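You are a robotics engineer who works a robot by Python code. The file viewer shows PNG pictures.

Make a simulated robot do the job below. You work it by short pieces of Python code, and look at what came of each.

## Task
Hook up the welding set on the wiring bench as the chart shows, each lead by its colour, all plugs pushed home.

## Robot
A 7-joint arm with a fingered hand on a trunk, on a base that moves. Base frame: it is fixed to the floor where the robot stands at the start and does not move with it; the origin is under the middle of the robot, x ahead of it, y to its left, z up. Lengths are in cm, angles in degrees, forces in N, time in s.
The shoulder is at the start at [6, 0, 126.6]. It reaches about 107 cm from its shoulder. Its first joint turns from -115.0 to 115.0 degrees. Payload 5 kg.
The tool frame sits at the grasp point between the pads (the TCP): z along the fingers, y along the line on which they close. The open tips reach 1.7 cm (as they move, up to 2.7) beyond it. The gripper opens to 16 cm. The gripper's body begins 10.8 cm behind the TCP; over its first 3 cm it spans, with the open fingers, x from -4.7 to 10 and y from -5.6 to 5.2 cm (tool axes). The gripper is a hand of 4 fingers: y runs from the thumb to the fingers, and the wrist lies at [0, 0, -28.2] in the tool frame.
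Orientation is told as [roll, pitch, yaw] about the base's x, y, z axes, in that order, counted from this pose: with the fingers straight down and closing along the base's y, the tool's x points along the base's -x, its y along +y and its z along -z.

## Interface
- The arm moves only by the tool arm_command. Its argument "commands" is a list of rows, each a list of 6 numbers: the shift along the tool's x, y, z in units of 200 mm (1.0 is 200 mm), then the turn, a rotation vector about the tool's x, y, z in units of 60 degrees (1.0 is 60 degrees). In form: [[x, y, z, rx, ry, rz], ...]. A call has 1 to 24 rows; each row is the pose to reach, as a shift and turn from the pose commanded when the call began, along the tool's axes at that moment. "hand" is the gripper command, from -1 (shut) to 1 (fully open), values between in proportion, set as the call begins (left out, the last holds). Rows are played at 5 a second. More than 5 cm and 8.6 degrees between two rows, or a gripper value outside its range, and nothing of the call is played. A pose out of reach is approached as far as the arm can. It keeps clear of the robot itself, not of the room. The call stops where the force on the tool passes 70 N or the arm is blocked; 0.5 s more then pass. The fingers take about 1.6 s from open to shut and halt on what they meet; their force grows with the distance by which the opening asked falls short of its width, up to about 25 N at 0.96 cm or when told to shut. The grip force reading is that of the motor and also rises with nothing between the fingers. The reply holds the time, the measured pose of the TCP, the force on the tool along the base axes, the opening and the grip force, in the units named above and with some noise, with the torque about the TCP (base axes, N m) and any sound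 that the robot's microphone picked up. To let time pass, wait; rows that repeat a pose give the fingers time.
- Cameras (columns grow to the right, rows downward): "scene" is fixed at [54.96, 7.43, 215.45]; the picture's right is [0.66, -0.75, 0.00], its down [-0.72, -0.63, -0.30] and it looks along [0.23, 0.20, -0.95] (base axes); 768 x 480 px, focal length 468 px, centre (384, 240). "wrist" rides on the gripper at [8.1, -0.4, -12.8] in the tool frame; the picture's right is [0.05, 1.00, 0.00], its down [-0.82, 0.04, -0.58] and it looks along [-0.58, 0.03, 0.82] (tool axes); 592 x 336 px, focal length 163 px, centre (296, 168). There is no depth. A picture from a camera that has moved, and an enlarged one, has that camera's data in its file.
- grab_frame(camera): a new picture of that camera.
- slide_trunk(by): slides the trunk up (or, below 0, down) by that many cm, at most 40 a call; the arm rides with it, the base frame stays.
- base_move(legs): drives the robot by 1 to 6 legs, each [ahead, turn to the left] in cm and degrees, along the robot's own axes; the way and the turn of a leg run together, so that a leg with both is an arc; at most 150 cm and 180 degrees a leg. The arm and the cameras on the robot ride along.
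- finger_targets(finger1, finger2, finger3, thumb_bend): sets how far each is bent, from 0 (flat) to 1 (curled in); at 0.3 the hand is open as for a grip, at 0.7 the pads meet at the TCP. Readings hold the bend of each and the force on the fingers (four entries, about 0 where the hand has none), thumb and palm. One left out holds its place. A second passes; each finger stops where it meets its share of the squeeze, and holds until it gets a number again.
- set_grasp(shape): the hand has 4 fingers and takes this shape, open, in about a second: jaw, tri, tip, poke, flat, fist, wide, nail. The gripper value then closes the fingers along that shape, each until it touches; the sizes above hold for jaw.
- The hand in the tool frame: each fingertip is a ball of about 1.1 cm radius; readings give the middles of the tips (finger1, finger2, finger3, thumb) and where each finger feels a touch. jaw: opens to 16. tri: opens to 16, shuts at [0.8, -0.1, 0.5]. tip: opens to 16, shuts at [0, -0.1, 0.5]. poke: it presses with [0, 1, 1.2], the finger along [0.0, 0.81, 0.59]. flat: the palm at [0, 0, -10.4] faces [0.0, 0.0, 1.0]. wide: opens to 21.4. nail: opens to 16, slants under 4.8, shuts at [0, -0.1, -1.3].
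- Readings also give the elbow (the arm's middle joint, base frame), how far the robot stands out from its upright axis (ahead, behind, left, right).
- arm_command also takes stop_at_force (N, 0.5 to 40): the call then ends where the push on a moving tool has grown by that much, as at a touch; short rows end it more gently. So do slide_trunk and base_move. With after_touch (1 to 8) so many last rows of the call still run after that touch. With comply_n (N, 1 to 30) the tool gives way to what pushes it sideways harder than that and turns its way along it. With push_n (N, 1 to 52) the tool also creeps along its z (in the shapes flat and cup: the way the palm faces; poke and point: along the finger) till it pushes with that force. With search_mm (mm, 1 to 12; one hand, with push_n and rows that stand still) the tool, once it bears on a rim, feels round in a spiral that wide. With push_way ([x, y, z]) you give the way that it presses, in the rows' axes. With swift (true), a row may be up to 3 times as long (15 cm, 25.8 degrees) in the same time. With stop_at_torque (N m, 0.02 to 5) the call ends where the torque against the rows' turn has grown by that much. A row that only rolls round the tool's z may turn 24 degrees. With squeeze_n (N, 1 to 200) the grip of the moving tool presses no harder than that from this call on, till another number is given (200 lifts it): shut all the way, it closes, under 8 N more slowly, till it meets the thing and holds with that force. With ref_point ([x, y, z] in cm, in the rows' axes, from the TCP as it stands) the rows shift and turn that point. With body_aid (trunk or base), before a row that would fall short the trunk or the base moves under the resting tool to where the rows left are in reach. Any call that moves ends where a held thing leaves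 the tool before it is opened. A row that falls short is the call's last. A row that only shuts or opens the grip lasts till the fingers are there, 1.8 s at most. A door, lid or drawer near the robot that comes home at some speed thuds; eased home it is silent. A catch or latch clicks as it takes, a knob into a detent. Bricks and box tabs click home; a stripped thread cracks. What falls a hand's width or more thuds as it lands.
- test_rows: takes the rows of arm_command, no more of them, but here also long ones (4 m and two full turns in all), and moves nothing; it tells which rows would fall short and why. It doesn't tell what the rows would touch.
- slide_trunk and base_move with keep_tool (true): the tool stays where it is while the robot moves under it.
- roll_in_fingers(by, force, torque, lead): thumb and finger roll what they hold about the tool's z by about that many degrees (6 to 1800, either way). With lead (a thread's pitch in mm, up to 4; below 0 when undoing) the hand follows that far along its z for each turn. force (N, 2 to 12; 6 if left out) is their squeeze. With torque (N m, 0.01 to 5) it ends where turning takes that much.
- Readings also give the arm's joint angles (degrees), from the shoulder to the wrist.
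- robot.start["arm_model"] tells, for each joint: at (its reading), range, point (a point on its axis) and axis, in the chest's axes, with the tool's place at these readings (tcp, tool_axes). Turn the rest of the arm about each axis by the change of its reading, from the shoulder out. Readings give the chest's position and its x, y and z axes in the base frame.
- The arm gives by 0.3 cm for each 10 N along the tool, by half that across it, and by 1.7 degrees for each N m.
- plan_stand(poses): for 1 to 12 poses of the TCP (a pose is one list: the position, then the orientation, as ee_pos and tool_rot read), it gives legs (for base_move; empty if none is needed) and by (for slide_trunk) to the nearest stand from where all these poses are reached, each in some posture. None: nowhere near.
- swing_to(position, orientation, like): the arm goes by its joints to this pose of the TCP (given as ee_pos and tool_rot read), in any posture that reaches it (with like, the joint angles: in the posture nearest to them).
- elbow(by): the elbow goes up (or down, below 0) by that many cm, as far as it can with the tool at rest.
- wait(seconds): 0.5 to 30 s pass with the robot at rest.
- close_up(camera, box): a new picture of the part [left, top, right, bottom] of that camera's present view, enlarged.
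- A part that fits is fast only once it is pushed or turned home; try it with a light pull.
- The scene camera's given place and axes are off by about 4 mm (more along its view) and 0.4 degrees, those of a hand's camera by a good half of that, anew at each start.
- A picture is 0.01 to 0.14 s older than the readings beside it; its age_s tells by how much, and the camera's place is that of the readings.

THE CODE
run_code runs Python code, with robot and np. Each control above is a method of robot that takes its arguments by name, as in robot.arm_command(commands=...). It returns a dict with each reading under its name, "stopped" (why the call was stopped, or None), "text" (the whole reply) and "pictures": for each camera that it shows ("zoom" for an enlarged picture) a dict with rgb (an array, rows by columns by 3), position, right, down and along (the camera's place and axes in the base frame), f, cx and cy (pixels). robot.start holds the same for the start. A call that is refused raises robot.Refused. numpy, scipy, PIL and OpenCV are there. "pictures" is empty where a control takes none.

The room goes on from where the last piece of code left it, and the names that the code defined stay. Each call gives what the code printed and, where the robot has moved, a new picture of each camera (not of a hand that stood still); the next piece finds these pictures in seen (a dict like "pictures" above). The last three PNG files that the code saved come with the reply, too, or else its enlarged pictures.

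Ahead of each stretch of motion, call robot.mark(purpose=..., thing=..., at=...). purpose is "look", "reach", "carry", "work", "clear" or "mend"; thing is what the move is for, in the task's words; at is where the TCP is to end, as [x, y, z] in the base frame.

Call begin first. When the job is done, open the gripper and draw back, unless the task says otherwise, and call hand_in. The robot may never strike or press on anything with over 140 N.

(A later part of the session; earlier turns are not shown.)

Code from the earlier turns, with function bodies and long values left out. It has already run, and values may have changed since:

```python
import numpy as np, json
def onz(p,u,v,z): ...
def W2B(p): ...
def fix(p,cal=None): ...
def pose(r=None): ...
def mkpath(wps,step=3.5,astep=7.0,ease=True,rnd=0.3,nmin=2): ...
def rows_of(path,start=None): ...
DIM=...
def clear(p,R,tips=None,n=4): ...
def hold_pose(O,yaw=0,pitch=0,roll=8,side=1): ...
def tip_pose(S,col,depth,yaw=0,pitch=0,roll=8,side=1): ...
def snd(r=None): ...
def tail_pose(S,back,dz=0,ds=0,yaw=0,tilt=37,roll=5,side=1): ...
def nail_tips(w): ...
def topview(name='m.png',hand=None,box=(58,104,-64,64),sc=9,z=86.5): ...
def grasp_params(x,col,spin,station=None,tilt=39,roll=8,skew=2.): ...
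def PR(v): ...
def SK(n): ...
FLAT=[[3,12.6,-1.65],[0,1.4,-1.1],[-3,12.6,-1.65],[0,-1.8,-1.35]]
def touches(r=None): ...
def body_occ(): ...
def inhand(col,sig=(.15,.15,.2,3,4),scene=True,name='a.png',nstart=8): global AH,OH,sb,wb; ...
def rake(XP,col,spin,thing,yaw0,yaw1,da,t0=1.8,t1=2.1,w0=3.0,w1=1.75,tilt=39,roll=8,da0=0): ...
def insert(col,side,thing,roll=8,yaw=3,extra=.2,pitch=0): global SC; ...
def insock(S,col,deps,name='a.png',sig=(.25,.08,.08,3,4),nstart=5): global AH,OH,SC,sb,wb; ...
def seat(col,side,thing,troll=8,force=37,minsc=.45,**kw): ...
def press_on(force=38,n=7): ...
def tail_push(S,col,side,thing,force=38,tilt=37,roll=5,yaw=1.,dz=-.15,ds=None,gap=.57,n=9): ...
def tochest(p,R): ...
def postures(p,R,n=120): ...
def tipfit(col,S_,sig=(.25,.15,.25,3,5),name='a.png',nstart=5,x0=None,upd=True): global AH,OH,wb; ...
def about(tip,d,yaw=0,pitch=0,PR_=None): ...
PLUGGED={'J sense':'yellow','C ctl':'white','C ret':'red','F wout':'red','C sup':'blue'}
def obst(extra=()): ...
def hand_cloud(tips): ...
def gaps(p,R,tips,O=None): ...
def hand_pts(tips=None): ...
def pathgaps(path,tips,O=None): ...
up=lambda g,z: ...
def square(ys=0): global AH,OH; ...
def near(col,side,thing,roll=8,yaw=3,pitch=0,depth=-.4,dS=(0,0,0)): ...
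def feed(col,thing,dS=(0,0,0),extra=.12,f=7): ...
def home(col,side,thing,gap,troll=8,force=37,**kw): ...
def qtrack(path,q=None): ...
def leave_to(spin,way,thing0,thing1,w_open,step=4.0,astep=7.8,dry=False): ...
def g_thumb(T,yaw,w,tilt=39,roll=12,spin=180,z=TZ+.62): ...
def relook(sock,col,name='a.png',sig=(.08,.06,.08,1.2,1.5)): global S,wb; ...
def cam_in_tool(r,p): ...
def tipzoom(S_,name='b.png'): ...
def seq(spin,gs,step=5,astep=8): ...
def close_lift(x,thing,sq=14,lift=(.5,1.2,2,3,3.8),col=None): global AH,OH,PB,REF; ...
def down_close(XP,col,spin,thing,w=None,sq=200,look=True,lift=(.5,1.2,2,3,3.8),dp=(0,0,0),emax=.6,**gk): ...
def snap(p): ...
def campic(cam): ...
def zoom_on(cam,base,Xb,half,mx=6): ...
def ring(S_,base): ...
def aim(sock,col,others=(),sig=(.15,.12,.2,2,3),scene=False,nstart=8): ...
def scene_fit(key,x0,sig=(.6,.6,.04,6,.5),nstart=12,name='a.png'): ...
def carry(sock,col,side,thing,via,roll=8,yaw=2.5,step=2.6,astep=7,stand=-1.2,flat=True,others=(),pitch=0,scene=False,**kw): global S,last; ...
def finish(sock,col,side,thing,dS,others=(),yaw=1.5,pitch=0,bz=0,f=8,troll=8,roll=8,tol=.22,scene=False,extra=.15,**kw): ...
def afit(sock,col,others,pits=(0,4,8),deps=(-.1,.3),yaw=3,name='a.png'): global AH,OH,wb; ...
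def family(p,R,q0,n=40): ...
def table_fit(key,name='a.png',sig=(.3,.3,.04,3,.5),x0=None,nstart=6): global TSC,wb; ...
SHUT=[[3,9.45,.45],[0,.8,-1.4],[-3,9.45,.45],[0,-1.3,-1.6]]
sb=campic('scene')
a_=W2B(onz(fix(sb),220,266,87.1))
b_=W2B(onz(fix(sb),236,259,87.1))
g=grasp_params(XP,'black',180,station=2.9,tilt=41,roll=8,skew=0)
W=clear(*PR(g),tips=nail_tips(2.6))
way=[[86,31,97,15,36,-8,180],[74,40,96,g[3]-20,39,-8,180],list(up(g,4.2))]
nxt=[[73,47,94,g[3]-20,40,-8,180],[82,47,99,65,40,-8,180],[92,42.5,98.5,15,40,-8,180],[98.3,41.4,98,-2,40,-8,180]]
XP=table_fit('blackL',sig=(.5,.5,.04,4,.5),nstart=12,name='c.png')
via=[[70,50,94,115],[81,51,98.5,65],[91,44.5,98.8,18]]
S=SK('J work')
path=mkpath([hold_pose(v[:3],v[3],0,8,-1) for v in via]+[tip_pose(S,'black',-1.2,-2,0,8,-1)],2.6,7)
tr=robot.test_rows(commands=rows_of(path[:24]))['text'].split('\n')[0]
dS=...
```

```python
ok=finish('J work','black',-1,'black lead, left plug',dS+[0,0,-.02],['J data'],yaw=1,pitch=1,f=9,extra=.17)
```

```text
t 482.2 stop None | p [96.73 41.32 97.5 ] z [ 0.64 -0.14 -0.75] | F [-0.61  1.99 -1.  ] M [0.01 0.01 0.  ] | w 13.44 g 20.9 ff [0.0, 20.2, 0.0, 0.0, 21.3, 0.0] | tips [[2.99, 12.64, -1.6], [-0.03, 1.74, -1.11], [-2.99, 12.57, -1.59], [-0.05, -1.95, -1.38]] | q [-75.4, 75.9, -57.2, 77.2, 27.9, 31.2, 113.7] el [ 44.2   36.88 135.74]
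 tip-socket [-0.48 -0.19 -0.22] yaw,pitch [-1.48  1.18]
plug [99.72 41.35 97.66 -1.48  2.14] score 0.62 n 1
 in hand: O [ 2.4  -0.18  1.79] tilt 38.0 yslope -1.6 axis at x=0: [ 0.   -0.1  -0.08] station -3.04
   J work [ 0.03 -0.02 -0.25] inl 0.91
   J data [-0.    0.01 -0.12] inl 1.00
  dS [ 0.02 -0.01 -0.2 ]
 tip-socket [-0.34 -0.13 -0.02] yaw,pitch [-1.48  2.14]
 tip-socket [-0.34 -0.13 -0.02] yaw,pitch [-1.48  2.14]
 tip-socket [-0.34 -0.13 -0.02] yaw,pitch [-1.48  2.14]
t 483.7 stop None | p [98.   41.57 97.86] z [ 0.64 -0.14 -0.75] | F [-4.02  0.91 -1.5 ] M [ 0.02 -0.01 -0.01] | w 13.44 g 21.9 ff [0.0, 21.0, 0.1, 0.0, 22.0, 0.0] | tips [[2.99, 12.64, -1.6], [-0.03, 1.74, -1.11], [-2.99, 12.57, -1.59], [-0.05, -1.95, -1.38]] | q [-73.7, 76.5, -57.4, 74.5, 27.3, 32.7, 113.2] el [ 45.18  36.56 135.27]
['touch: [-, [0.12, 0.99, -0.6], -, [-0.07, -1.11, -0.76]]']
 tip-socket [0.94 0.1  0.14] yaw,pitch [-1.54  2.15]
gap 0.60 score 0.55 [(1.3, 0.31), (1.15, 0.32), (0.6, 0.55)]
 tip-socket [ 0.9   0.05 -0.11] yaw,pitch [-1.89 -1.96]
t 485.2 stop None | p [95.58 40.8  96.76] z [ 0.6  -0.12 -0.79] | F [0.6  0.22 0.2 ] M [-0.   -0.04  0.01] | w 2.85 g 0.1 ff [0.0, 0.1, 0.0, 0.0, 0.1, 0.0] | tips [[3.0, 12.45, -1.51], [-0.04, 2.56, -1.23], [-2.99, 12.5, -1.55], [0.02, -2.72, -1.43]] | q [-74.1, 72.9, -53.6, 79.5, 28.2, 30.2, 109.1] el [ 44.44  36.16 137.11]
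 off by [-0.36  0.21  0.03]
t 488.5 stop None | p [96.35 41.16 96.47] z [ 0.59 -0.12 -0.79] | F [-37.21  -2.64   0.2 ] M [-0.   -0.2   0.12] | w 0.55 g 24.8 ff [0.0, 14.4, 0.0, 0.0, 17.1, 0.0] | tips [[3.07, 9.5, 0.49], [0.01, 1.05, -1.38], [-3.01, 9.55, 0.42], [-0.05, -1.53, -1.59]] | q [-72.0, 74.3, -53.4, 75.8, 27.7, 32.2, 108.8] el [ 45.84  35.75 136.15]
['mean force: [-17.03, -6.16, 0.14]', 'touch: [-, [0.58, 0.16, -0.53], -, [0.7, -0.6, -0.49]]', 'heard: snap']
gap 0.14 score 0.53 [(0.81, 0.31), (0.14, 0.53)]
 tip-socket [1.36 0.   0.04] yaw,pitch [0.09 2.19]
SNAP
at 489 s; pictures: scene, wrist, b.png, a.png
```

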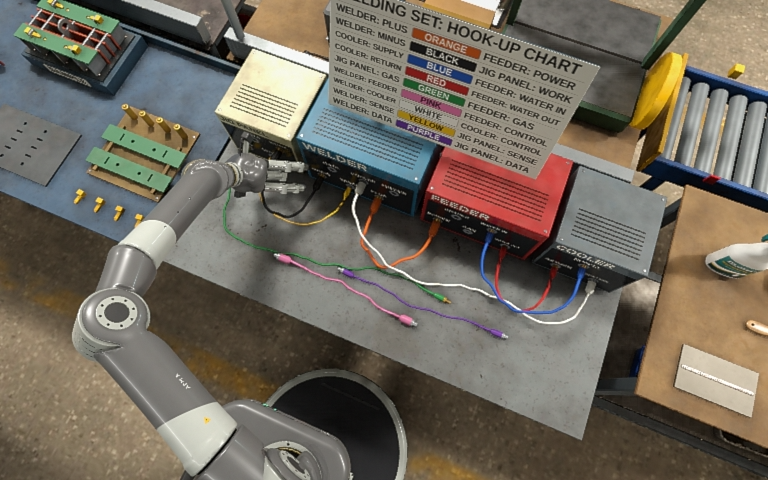

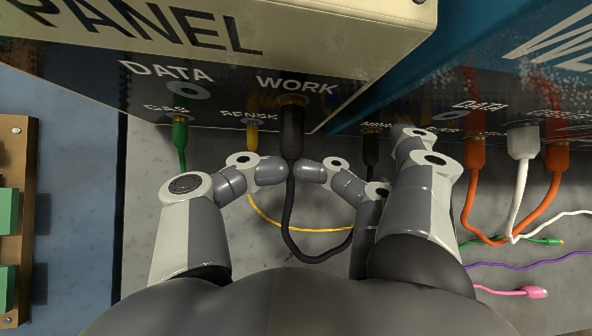

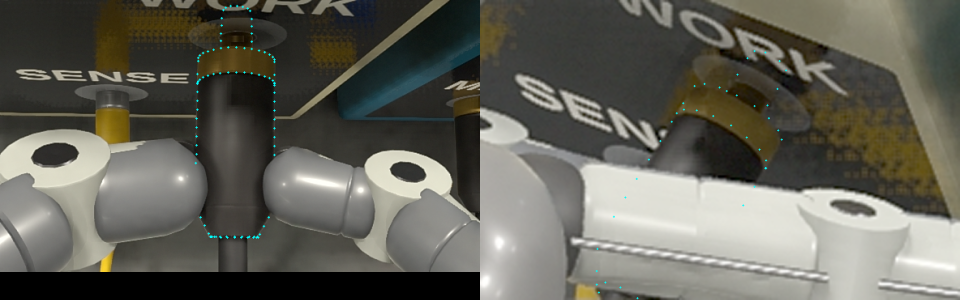

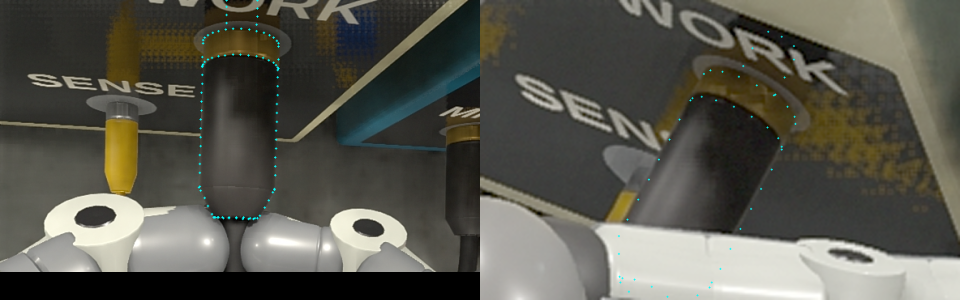

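```python
PLUGGED['J work']='black'
XP=scene_fit('greenR',[82.1,-16.8,-92],nstart=12)
g=grasp_params(XP,'green',0,station=2.2,tilt=36.5,roll=5,skew=0);print(g);W=clear(*PR(g),tips=nail_tips(1.55))
topview('m.png',hand=[W],box=(66,104,-40,20),sc=18)
way=[[86,36,103,-8,30,-6,165],[81,10,102,-50,28,0,85],[82,-10,96,-85,34,4,15],list(up(g,3.8))]
nxt=[[84,-14,93,-70,37,6,0],[90,-13,93,-25,37,8,0],[99,-15.7,91,2,37,8,0]]
seq(180,way+[g]);seq(180,way+[g]+nxt)
```

```text
greenR [ 82.05 -16.95  86.74 -94.25   0.07] score 0.64
[ 82.21 -14.75  86.57 -94.25  36.5    5.     0.  ]
 panel: [(5.58, 'f1'), (6.24, 'f3'), (7.71, 'f12'), (8.38, 'f32')]  table: [(-0.02, 'f1'), (0.11, 'thn+'), (0.12, 'f2n+'), (0.46, 'th'), (0.53, 'thh2')]
 q7 22..104 end [-31.  67. -35. 104. -18.  26.  23.] min|q6| 24
   every row is in reach
 q7 7..104 end [-15.  71. -48.  98. -43. -62.   7.] min|q6| 1
   every row is in reach
at 489 s; pictures: scene, wrist, a.png, m.png
```

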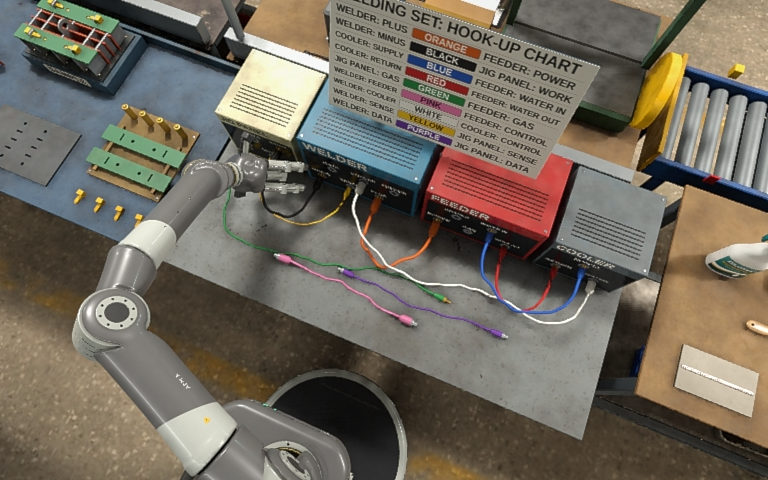

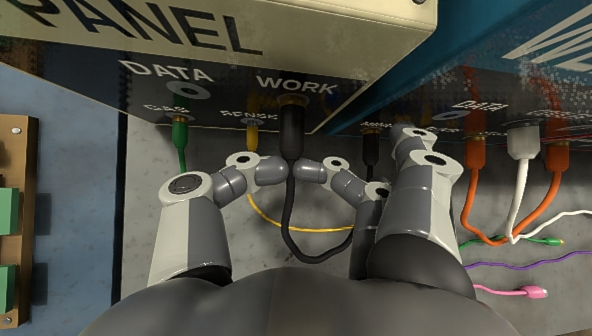

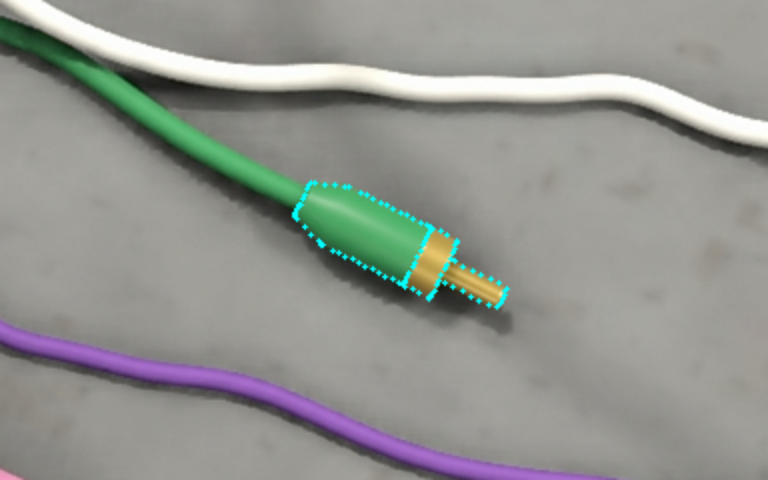

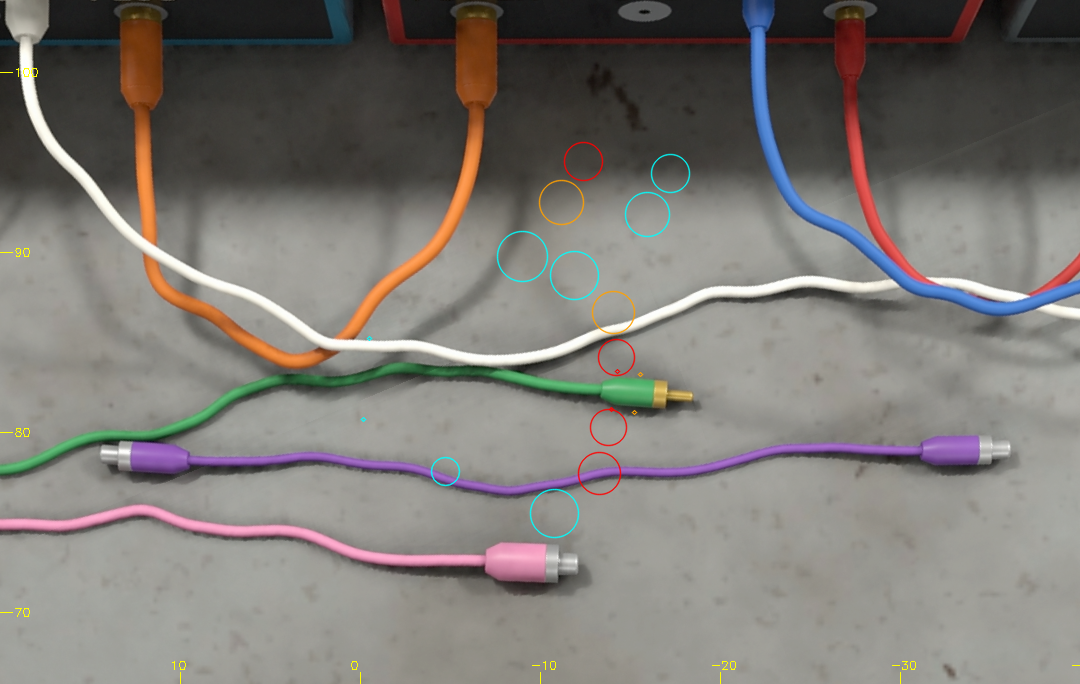

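```python
r=leave_to(180,way,'black lead, left plug','green lead, right plug',1.55)
XP2=XP.copy();XP=table_fit('greenR',sig=(.25,.25,.04,1.5,.5),nstart=10,name='c.png')
```

```text
rows 17 | plugs (3.2, 'f12-f11', 16) | panel (5.58, 'f1', 16) | table (3.78, 'f1', 16)
 q7 21..109 end [-31.  62. -36. 106. -19.  28.  21.] min|q6| 24
t 489.9 stop None | p [ 90.16  37.63 101.62] z [ 0.53 -0.14 -0.83] | F [ 0.57  0.44 -0.2 ] M [-0.01  0.06  0.02] | w 1.59 g 0.0 ff [0.1, 0.0, 0.1, 0.0, 0.0, 0.1] | tips [[3.0, 12.39, -1.47], [0.01, 1.94, -1.21], [-3.0, 12.59, -1.49], [0.01, -2.04, -1.37]] | q [-78.0, 61.8, -53.3, 91.1, 23.6, 32.8, 100.2] el [ 41.63  34.48 144.56]
t 493.7 stop None | p [ 82.54 -14.91  90.5 ] z [ 0.02 -0.6  -0.8 ] | F [-0.25  0.19 -0.1 ] M [ 0.02 -0.02  0.01] | w 1.59 g 0.1 ff [0.1, 0.0, 0.0, 0.0, 0.1, 0.0] | tips [[3.0, 12.39, -1.47], [-0.03, 1.86, -1.2], [-3.0, 12.59, -1.49], [0.03, -2.02, -1.4]] | q [-31.7, 61.5, -36.8, 106.5, -18.6, 27.7, 20.3] el [ 62.45  17.47 143.75]
[]
greenR [ 82.07 -16.92  86.74 -94.42  -0.07] moved [ 0.02  0.03  0.   -0.17 -0.07] score 0.62
at 494 s; pictures: scene, wrist, c.png
```

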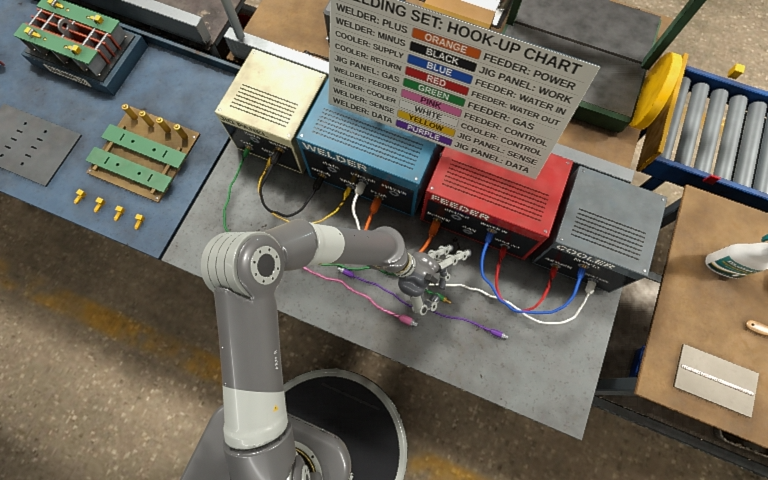

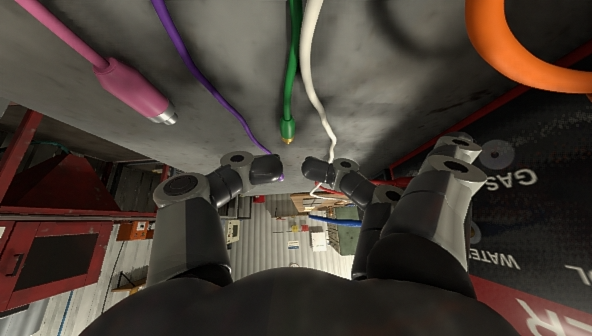

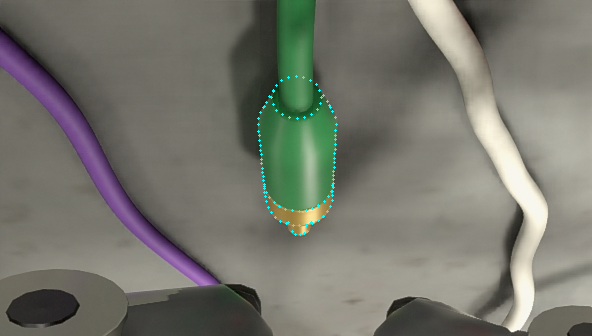

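```python
import inspect
print(XP, PLUGGED)
p=robot.grab_frame(camera='scene'); w=robot.grab_frame(camera='wrist')
from PIL import Image
Image.fromarray(p['pictures']['scene']['rgb']).resize((1536,960)).save('s.png')
Image.fromarray(w['pictures']['wrist']['rgb']).resize((1184,672)).save('w.png')
```

```text
[ 82.07 -16.92  86.74 -94.42  -0.07] {'J sense': 'yellow', 'C ctl': 'white', 'C ret': 'red', 'F wout': 'red', 'C sup': 'blue', 'F win': 'blue', 'W sense': 'yellow', 'W plus': 'orange', 'F power': 'orange', 'W cooler': 'white', 'J gas': 'green', 'W minus': 'black', 'J work': 'black'}
at 494 s; pictures: s.png, w.png
```

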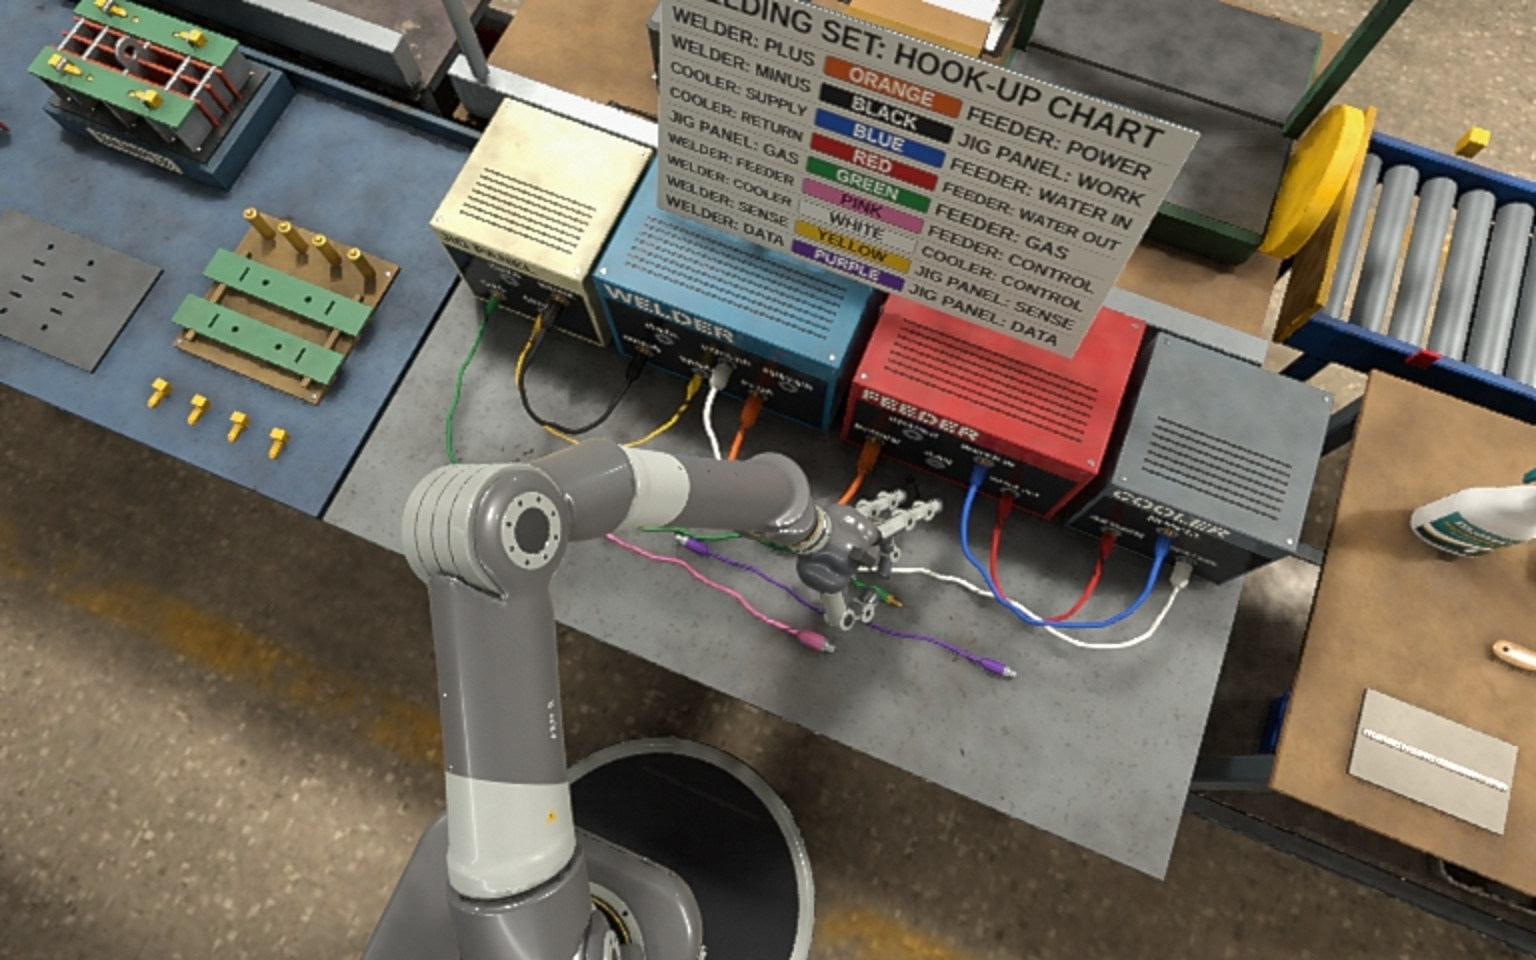

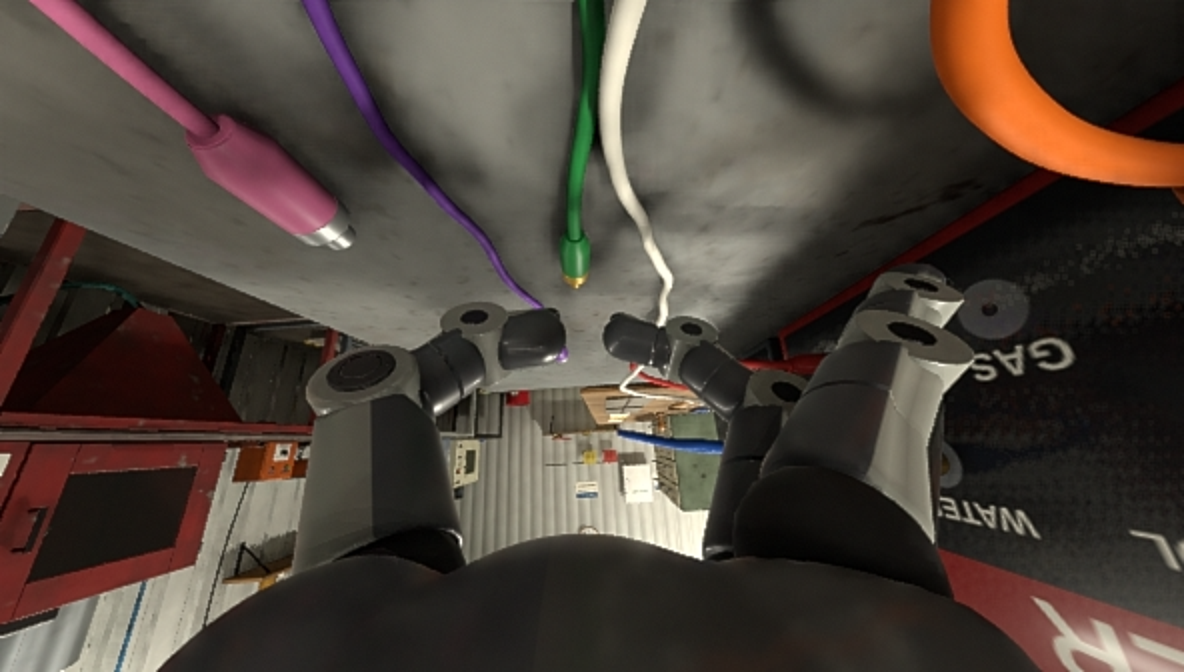

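```python
XP=table_fit('greenR',x0=XP,name='c.png')
thing='green lead, right plug'
if TSC>.4:
    r=down_close(XP,'green',0,thing,station=2.2,tilt=36.5,roll=5,skew=0,emax=.3)
```

```text
greenR [ 82.07 -16.91  86.74 -94.47  -0.19] moved [ 0.    0.01 -0.   -0.05 -0.13] score 0.62
t 494.7 stop None | p [ 82.24 -14.74  87.36] z [ 0.02 -0.6  -0.8 ] | F [-0.25  0.19 -1.2 ] M [ 0.01 -0.01 -0.02] | w 1.59 g 0.0 ff [0.0, 0.0, 0.0, 0.1, 0.0, 0.0] | tips [[3.0, 12.39, -1.47], [-0.03, 1.86, -1.2], [-3.0, 12.59, -1.49], [0.03, -2.02, -1.4]] | q [-31.5, 65.4, -35.8, 105.0, -17.3, 25.7, 22.5] el [ 63.41  17.94 141.22]
t 496.0 stop stopped in row 4: the force on the tool changed by as much as was asked; the commanded pose now lies on the row's line, as far along as the tool got | p [ 82.43 -14.75  86.65] z [ 0.03 -0.6  -0.8 ] | F [-0.28 -0.22  3.6 ] M [ 0.1  -0.06  0.04] | w 1.57 g 0.2 ff [0.9, 0.1, 0.0, 0.0, 0.0, 0.0] | tips [[2.97, 12.38, -1.42], [-0.03, 1.86, -1.2], [-3.0, 12.59, -1.49], [0.03, -2.02, -1.4]] | q [-31.2, 66.4, -35.5, 104.5, -17.1, 24.8, 22.7] el [ 63.51  17.56 140.7 ]
['touch: [[3.56, 12.3, -0.63], -, -, -]', "stopped in row 4: the force on the tool changed by as much as was asked; the commanded pose now lies on the row's line, as far along as the tool got"]
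 above plan by [0.04 0.02 0.13]
t 497.2 stop None | p [ 82.54 -14.73  86.67] z [ 0.03 -0.6  -0.8 ] | F [ 0.47 -0.16  4.4 ] M [ 0.05 -0.22  0.03] | w 0.63 g 9.2 ff [1.8, 6.1, 0.1, 0.1, 6.4, 0.0] | tips [[2.99, 12.19, -1.21], [-0.03, 1.28, -1.13], [-3.02, 11.79, -0.86], [0.04, -1.7, -1.42]] | q [-31.3, 66.4, -35.6, 104.7, -17.0, 24.5, 23.0] el [ 63.72  17.62 140.74]
['mean force: [0.2, 0.22, 3.26]', 'touch: [[3.59, 12.13, -0.48], [0.14, 0.64, -0.4], -, [-0.01, -0.79, -0.41]]']
 on bench [ 82.38 -16.88  86.74 -92.    -0.23] score 0.52 z-true 0.00
t 498.6 stop None | p [ 82.42 -14.76  90.2 ] z [ 0.03 -0.6  -0.8 ] | F [-0.19 -0.57 -1.1 ] M [ 0.02 -0.02  0.01] | w 0.46 g 10.7 ff [0.0, 9.4, 0.1, 0.1, 9.9, 0.1] | tips [[2.97, 9.76, 0.46], [-0.03, 1.28, -1.13], [-2.96, 9.74, 0.26], [0.01, -1.69, -1.38]] | q [-32.0, 61.6, -36.9, 107.0, -18.5, 26.9, 20.5] el [ 62.59  17.36 144.04]
['touch: [-, [0.15, 0.65, -0.25], -, [0.07, -0.8, -0.32]]']
plug [ 82.22 -16.97  90.25 -92.24   0.23] score 0.57 n 1
plug [ 82.24 -17.06  90.24 -92.05   0.63] score 0.58 n 2
 in hand: O [-1.88 -0.02  1.34] tilt 36.0 yslope 1.9 axis at x=0: [ 0.   -0.09 -0.02] station -2.32
at 499 s; pictures: scene, wrist, c.png, b.png, a.png
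```

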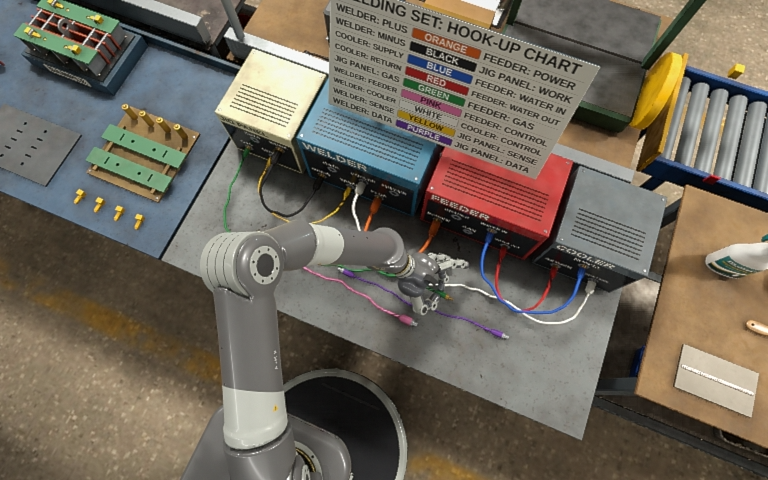

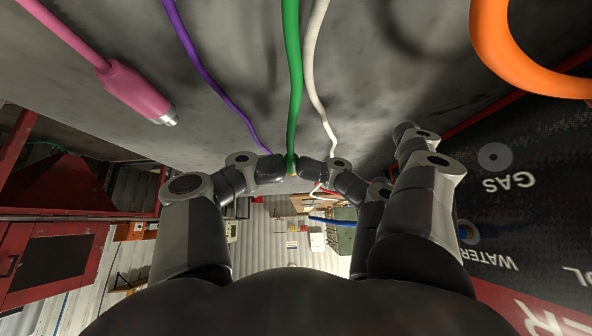

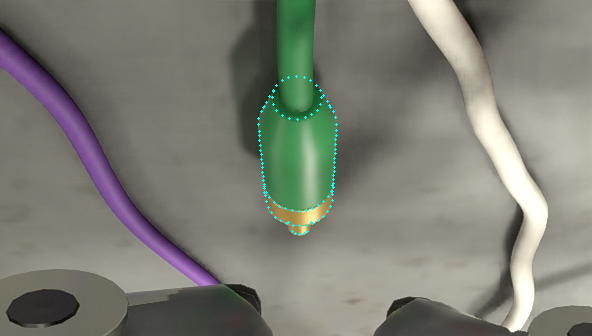

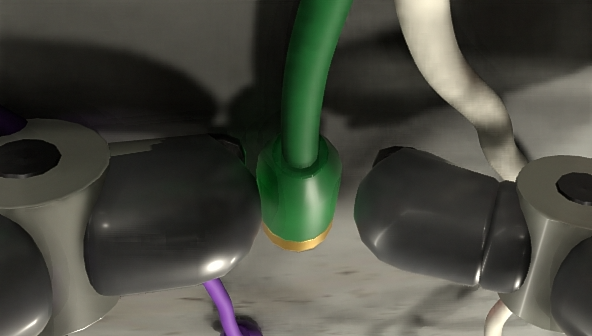

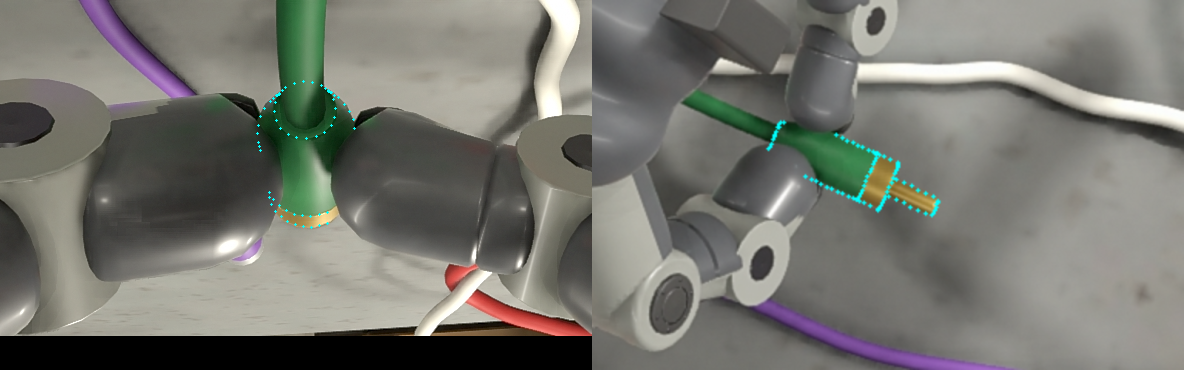

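```python
topview('m.png');print(SK('F gas'),SK('J gas'),SK('F power'),SK('F ctl'),SK('F win'),SK('F wout'))
```

```text
[101.73 -15.6   90.89] [101.53  53.51  90.91] [101.68  -6.58  90.9 ] [101.7  -11.09  97.93] [101.73 -21.08  97.95] [101.74 -26.6   90.92]
at 499 s; pictures: m.png
```

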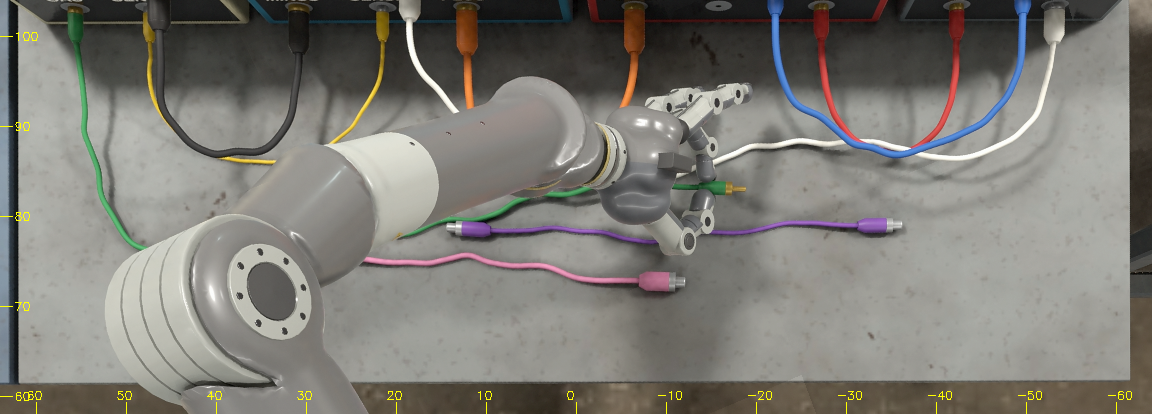

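```python
dS=carry('F gas','green',1,thing,via=[[84,-16,93,-70],[91,-13.5,93,-25]],yaw=2.5,others=['F ctl'])
tipzoom(S+dS)
```

```text
rows 16 | plugs (-0.14, 'thh1-thb', 15) | panel (2.52, 'f3', 15) | table (4.13, 'f2n+', 0)
t 503.2 stop None | p [ 96.71 -15.83  91.06] z [ 0.59  0.12 -0.8 ] | F [-2.15  0.82 -0.6 ] M [-0.01 -0.12 -0.19] | w 13.13 g 9.1 ff [0.0, 9.1, 0.0, 0.1, 9.3, 0.1] | tips [[3.03, 12.62, -1.61], [-0.03, 1.28, -1.13], [-3.03, 12.56, -1.59], [0.01, -1.69, -1.38]] | q [-15.4, 68.6, -48.0, 102.7, -42.6, -62.0, 4.8] el [ 67.43   7.72 139.87]
['touch: [-, [0.07, 0.61, -0.33], -, [-0.12, -0.75, -0.32]]']
plug [ 98.76 -15.89  91.25   1.11   2.42] score 0.54 n 1
 in hand: O [-1.77 -0.05  1.04] tilt 33.9 yslope 1.2 axis at x=0: [ 0.   -0.09 -0.14] station -2.13
   F ctl [0.05 0.03 0.09] inl 1.00
  dS [0.05 0.03 0.09]
 tip-socket [-1.52 -0.29  0.33] yaw,pitch [1.11 2.42]
at 503 s; pictures: scene, wrist, a.png, b.png
```

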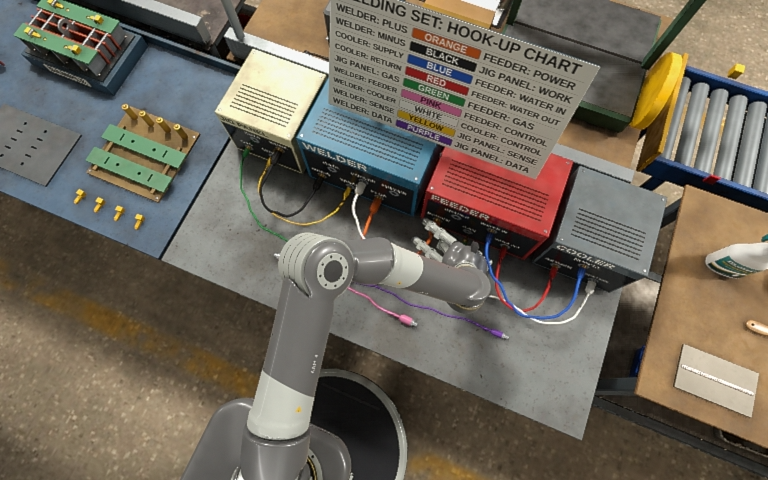

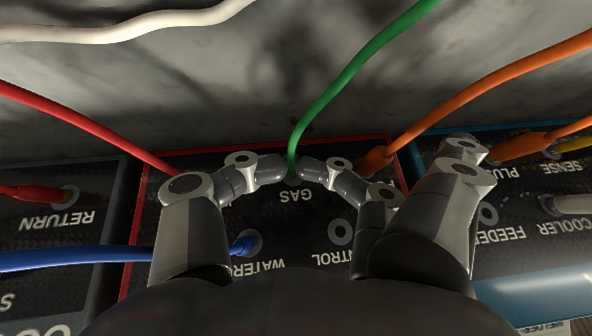

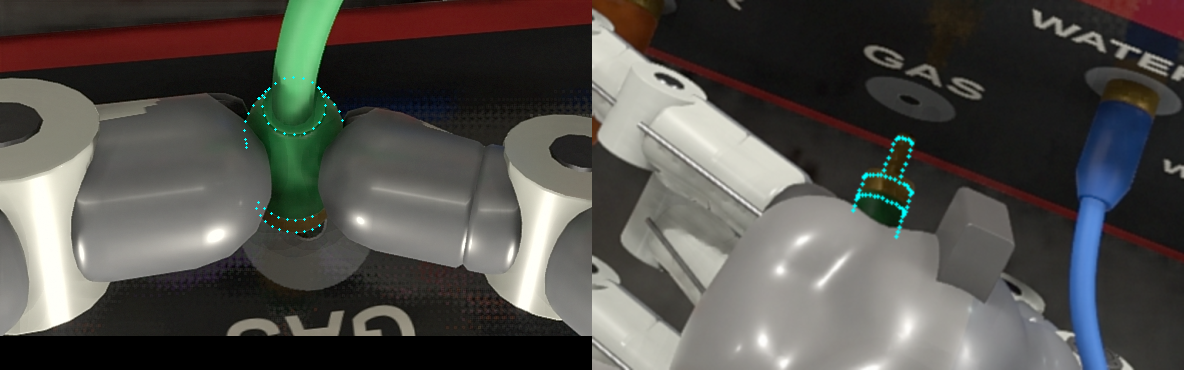

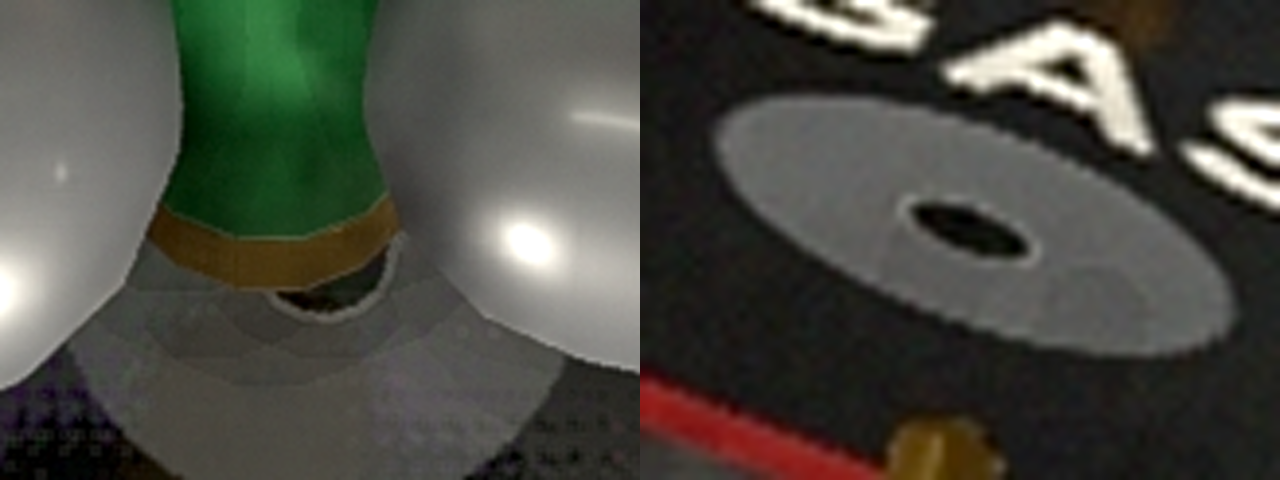

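```python
dS=aim('F gas','green',['F ctl'],scene=True)
r=near('green',1,thing,yaw=2,pitch=0,depth=-.38,dS=dS*.7)
dS=aim('F gas','green',['F ctl'],scene=True);tipzoom(S+dS)
```

```text
plug [ 98.7  -15.9   91.27   1.06   2.24] score 0.54 n 1
plug [ 98.94 -15.89  91.21   0.82   2.93] score 0.50 n 2
 in hand: O [-1.89 -0.05  1.18] tilt 33.3 yslope 1.0 axis at x=0: [ 0.   -0.09 -0.06] station -2.26
   F ctl [0.05 0.03 0.09] inl 1.00
  dS [0.05 0.03 0.09]
 tip-socket [-1.35 -0.3   0.3 ] yaw,pitch [0.82 2.93]
t 504.1 stop None | p [ 97.53 -15.6   90.76] z [ 0.55  0.12 -0.83] | F [-3.51  1.48 -1.6 ] M [-0.01 -0.26 -0.26] | w 13.13 g 9.4 ff [0.0, 9.1, 0.1, 0.0, 9.3, 0.1] | tips [[3.03, 12.62, -1.61], [-0.03, 1.28, -1.13], [-3.03, 12.56, -1.59], [0.01, -1.69, -1.38]] | q [-15.5, 69.2, -48.6, 99.4, -48.7, -60.6, 9.7] el [ 67.71   7.71 139.55]
 tip-socket [-0.51  0.   -0.16] yaw,pitch [ 1.83 -0.03]
plug [ 99.59 -15.64  90.85   1.88  -0.37] score 0.54 n 1
plug [ 99.87 -15.59  90.75   2.25   0.16] score 0.53 n 2
 in hand: O [-1.96 -0.03  1.29] tilt 33.2 yslope 1.5 axis at x=0: [-0.   -0.09  0.  ] station -2.35
   F ctl [ 0.06 -0.03 -0.05] inl 1.00
  dS [ 0.06 -0.03 -0.05]
 tip-socket [-0.42  0.1  -0.09] yaw,pitch [2.25 0.16]
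at 504 s; pictures: scene, wrist, a.png, b.png
```

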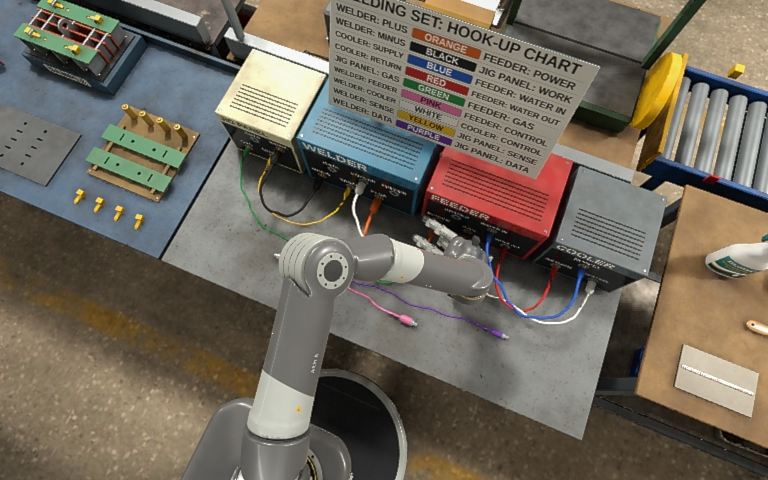

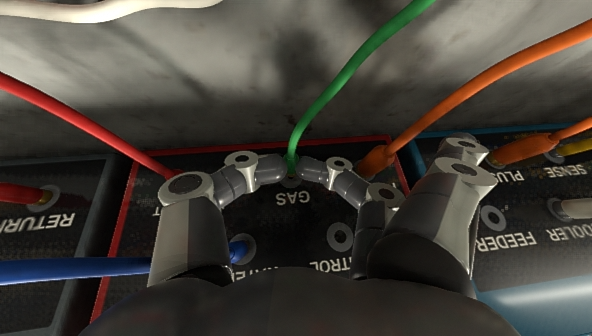

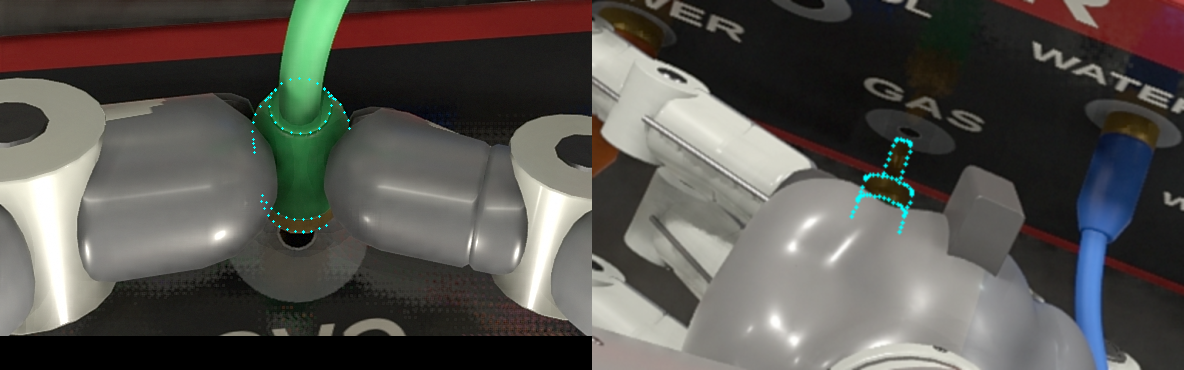

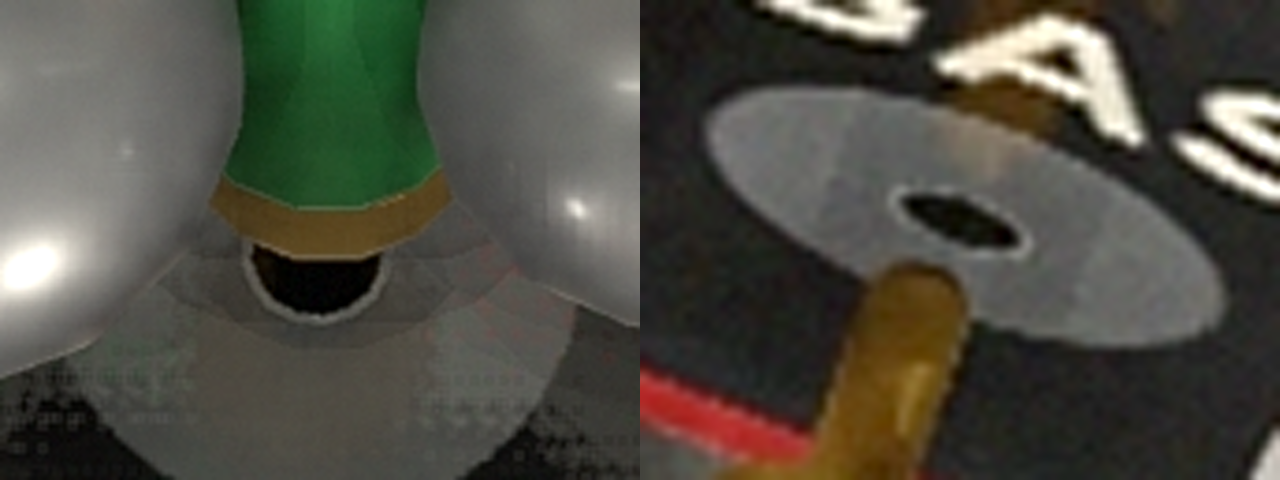

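```python
gap=feed('green',thing,dS=dS+[0,0,-.03],f=7,extra=.15)
```

```text
tip-socket [-0.42  0.1  -0.06] yaw,pitch [2.25 0.16]
t 506.2 stop stopped in row 8: the force on the tool changed by as much as was asked; the commanded pose now lies on the row's line, as far along as the tool got | p [ 98.58 -15.52  90.8 ] z [ 0.56  0.11 -0.82] | F [ 0.41  2.18 -1.  ] M [-0.11 -0.26 -0.23] | w 13.14 g 9.9 ff [0.1, 10.0, 0.0, 0.1, 9.3, 0.0] | tips [[3.03, 12.62, -1.61], [-0.03, 1.28, -1.13], [-3.03, 12.56, -1.59], [0.01, -1.69, -1.38]] | q [-15.4, 69.4, -48.2, 98.4, -47.9, -59.4, 9.7] el [ 67.66   7.69 139.03]
['touch: [-, [0.06, 0.57, -0.18], -, [0.05, -0.86, -0.31]]', "stopped in row 8: the force on the tool changed by as much as was asked; the commanded pose now lies on the row's line, as far along as the tool got"]
 tip-socket [ 0.69  0.1  -0.05] yaw,pitch [1.45 0.95]
gap 0.88 score 0.54 [(1.6, 0.44), (0.88, 0.54), (0.84, 0.54)]
 tip-socket [0.62 0.03 0.06] yaw,pitch [0.77 2.19]
at 506 s; pictures: scene, wrist, b.png
```

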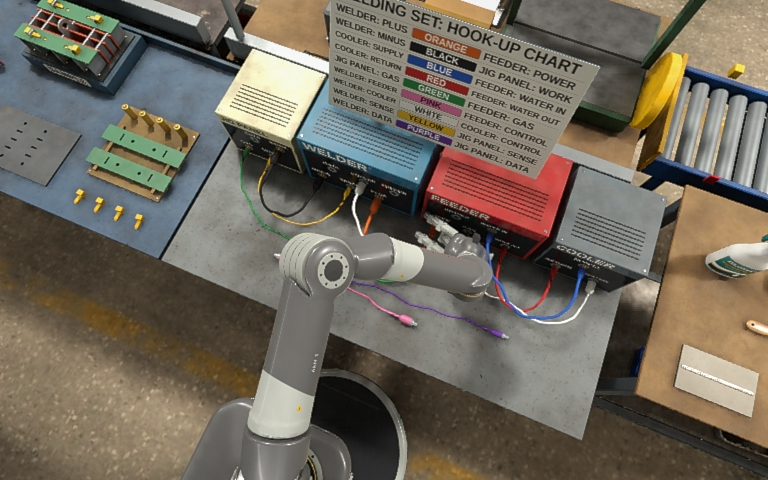

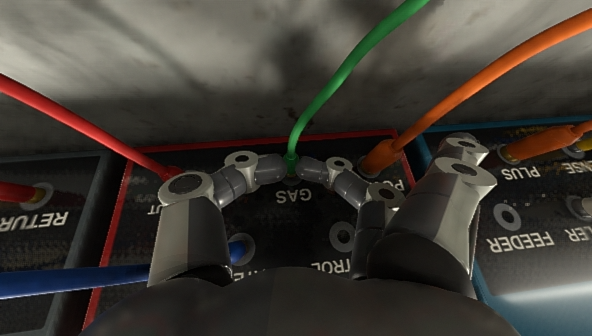

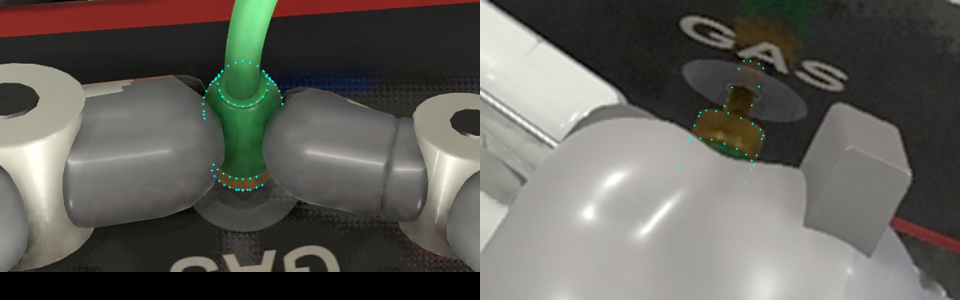

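```python
for tr in (5,8,11,14,17):
    for g_ in (gap+3.6+1.5,3.6):
        w=tail_pose(S,g_,-.15,.06,1,37,tr,1);print(tr,round(g_,1),gaps(*w,SHUT))
print(gaps(*pose(),FLAT))
```

```text
5 6.0 plugs -0.93 f3 | panel 1.58 f3 | table 1.35 f1
5 3.6 plugs -1.05 thh1-thb | panel -0.80 f3 | table 1.35 f1
8 6.0 plugs -0.51 f3 | panel 1.58 f3 | table 1.87 f1
8 3.6 plugs -1.07 thb | panel -0.80 f3 | table 1.87 f1
11 6.0 plugs -0.35 f1-f12 | panel 1.57 f3 | table 2.39 f1
11 3.6 plugs -1.27 thb | panel -0.80 f3 | table 2.39 f1
14 6.0 plugs -0.39 f1-f12 | panel 1.57 f3 | table 2.92 f1
14 3.6 plugs -1.12 thb | panel -0.80 f3 | table 2.92 f1
17 6.0 plugs -0.32 f1 | panel 1.57 f3 | table 3.17 thh2
17 3.6 plugs -0.76 thb | panel -0.81 f3 | table 3.17 thh2
plugs -0.66 thh1-thb | panel 0.48 f3 | table 4.35 f2n+
at 506 s; pictures: none, as the robot has not moved
```

```python
def bodies():
    O=[]
    for k,c in PLUGGED.items():
        S_=SK(k);d=DIM[c]
        for t in np.arange(.3,d[2],.3):O.append([S_[0]-t,S_[1],S_[2],d[3] if t<d[2]-.8 else d[3]*.7])
    return np.array(O)
for tr in (5,8,11,14,17):
  for tl in (33,37,42):
    w=tail_pose(S,3.6,-.15,.06,1,tl,tr,1);print(tr,tl,gaps(*w,SHUT,bodies()))
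print(gaps(*pose(),FLAT,bodies()));print(SHUT)
```

```text
5 33 plugs -1.12 f3 | panel -0.82 f3 | table 1.46 f1
5 37 plugs -0.93 f3 | panel -0.80 f3 | table 1.35 f1
5 42 plugs -0.68 f3 | panel -0.75 f3 | table 1.25 f1
8 33 plugs -0.72 f3 | panel -0.82 f3 | table 1.97 f1
8 37 plugs -0.51 f3 | panel -0.80 f3 | table 1.87 f1
8 42 plugs -0.24 f3 | panel -0.75 f3 | table 1.77 f1
11 33 plugs -0.35 f1-f12 | panel -0.82 f3 | table 2.49 f1
11 37 plugs -0.38 f1-f12 | panel -0.80 f3 | table 2.39 f1
11 42 plugs -0.38 f1-f12 | panel -0.75 f3 | table 2.29 f1
14 33 plugs -0.45 f1-f12 | panel -0.83 f3 | table 3.02 f1
14 37 plugs -0.52 f1-f12 | panel -0.80 f3 | table 2.92 f1
14 42 plugs -0.58 f1-f12 | panel -0.76 f3 | table 2.82 f1
17 33 plugs -0.64 f1 | panel -0.83 f3 | table 3.20 thh2
17 37 plugs -0.65 f1 | panel -0.81 f3 | table 3.17 thh2
17 42 plugs -0.65 f1 | panel -0.76 f3 | table 3.13 thh2
plugs 1.65 f12 | panel 0.48 f3 | table 4.35 f2n+
[[3, 9.45, 0.45], [0, 0.8, -1.4], [-3, 9.45, 0.45], [0, -1.3, -1.6]]
at 506 s; pictures: none, as the robot has not moved
```

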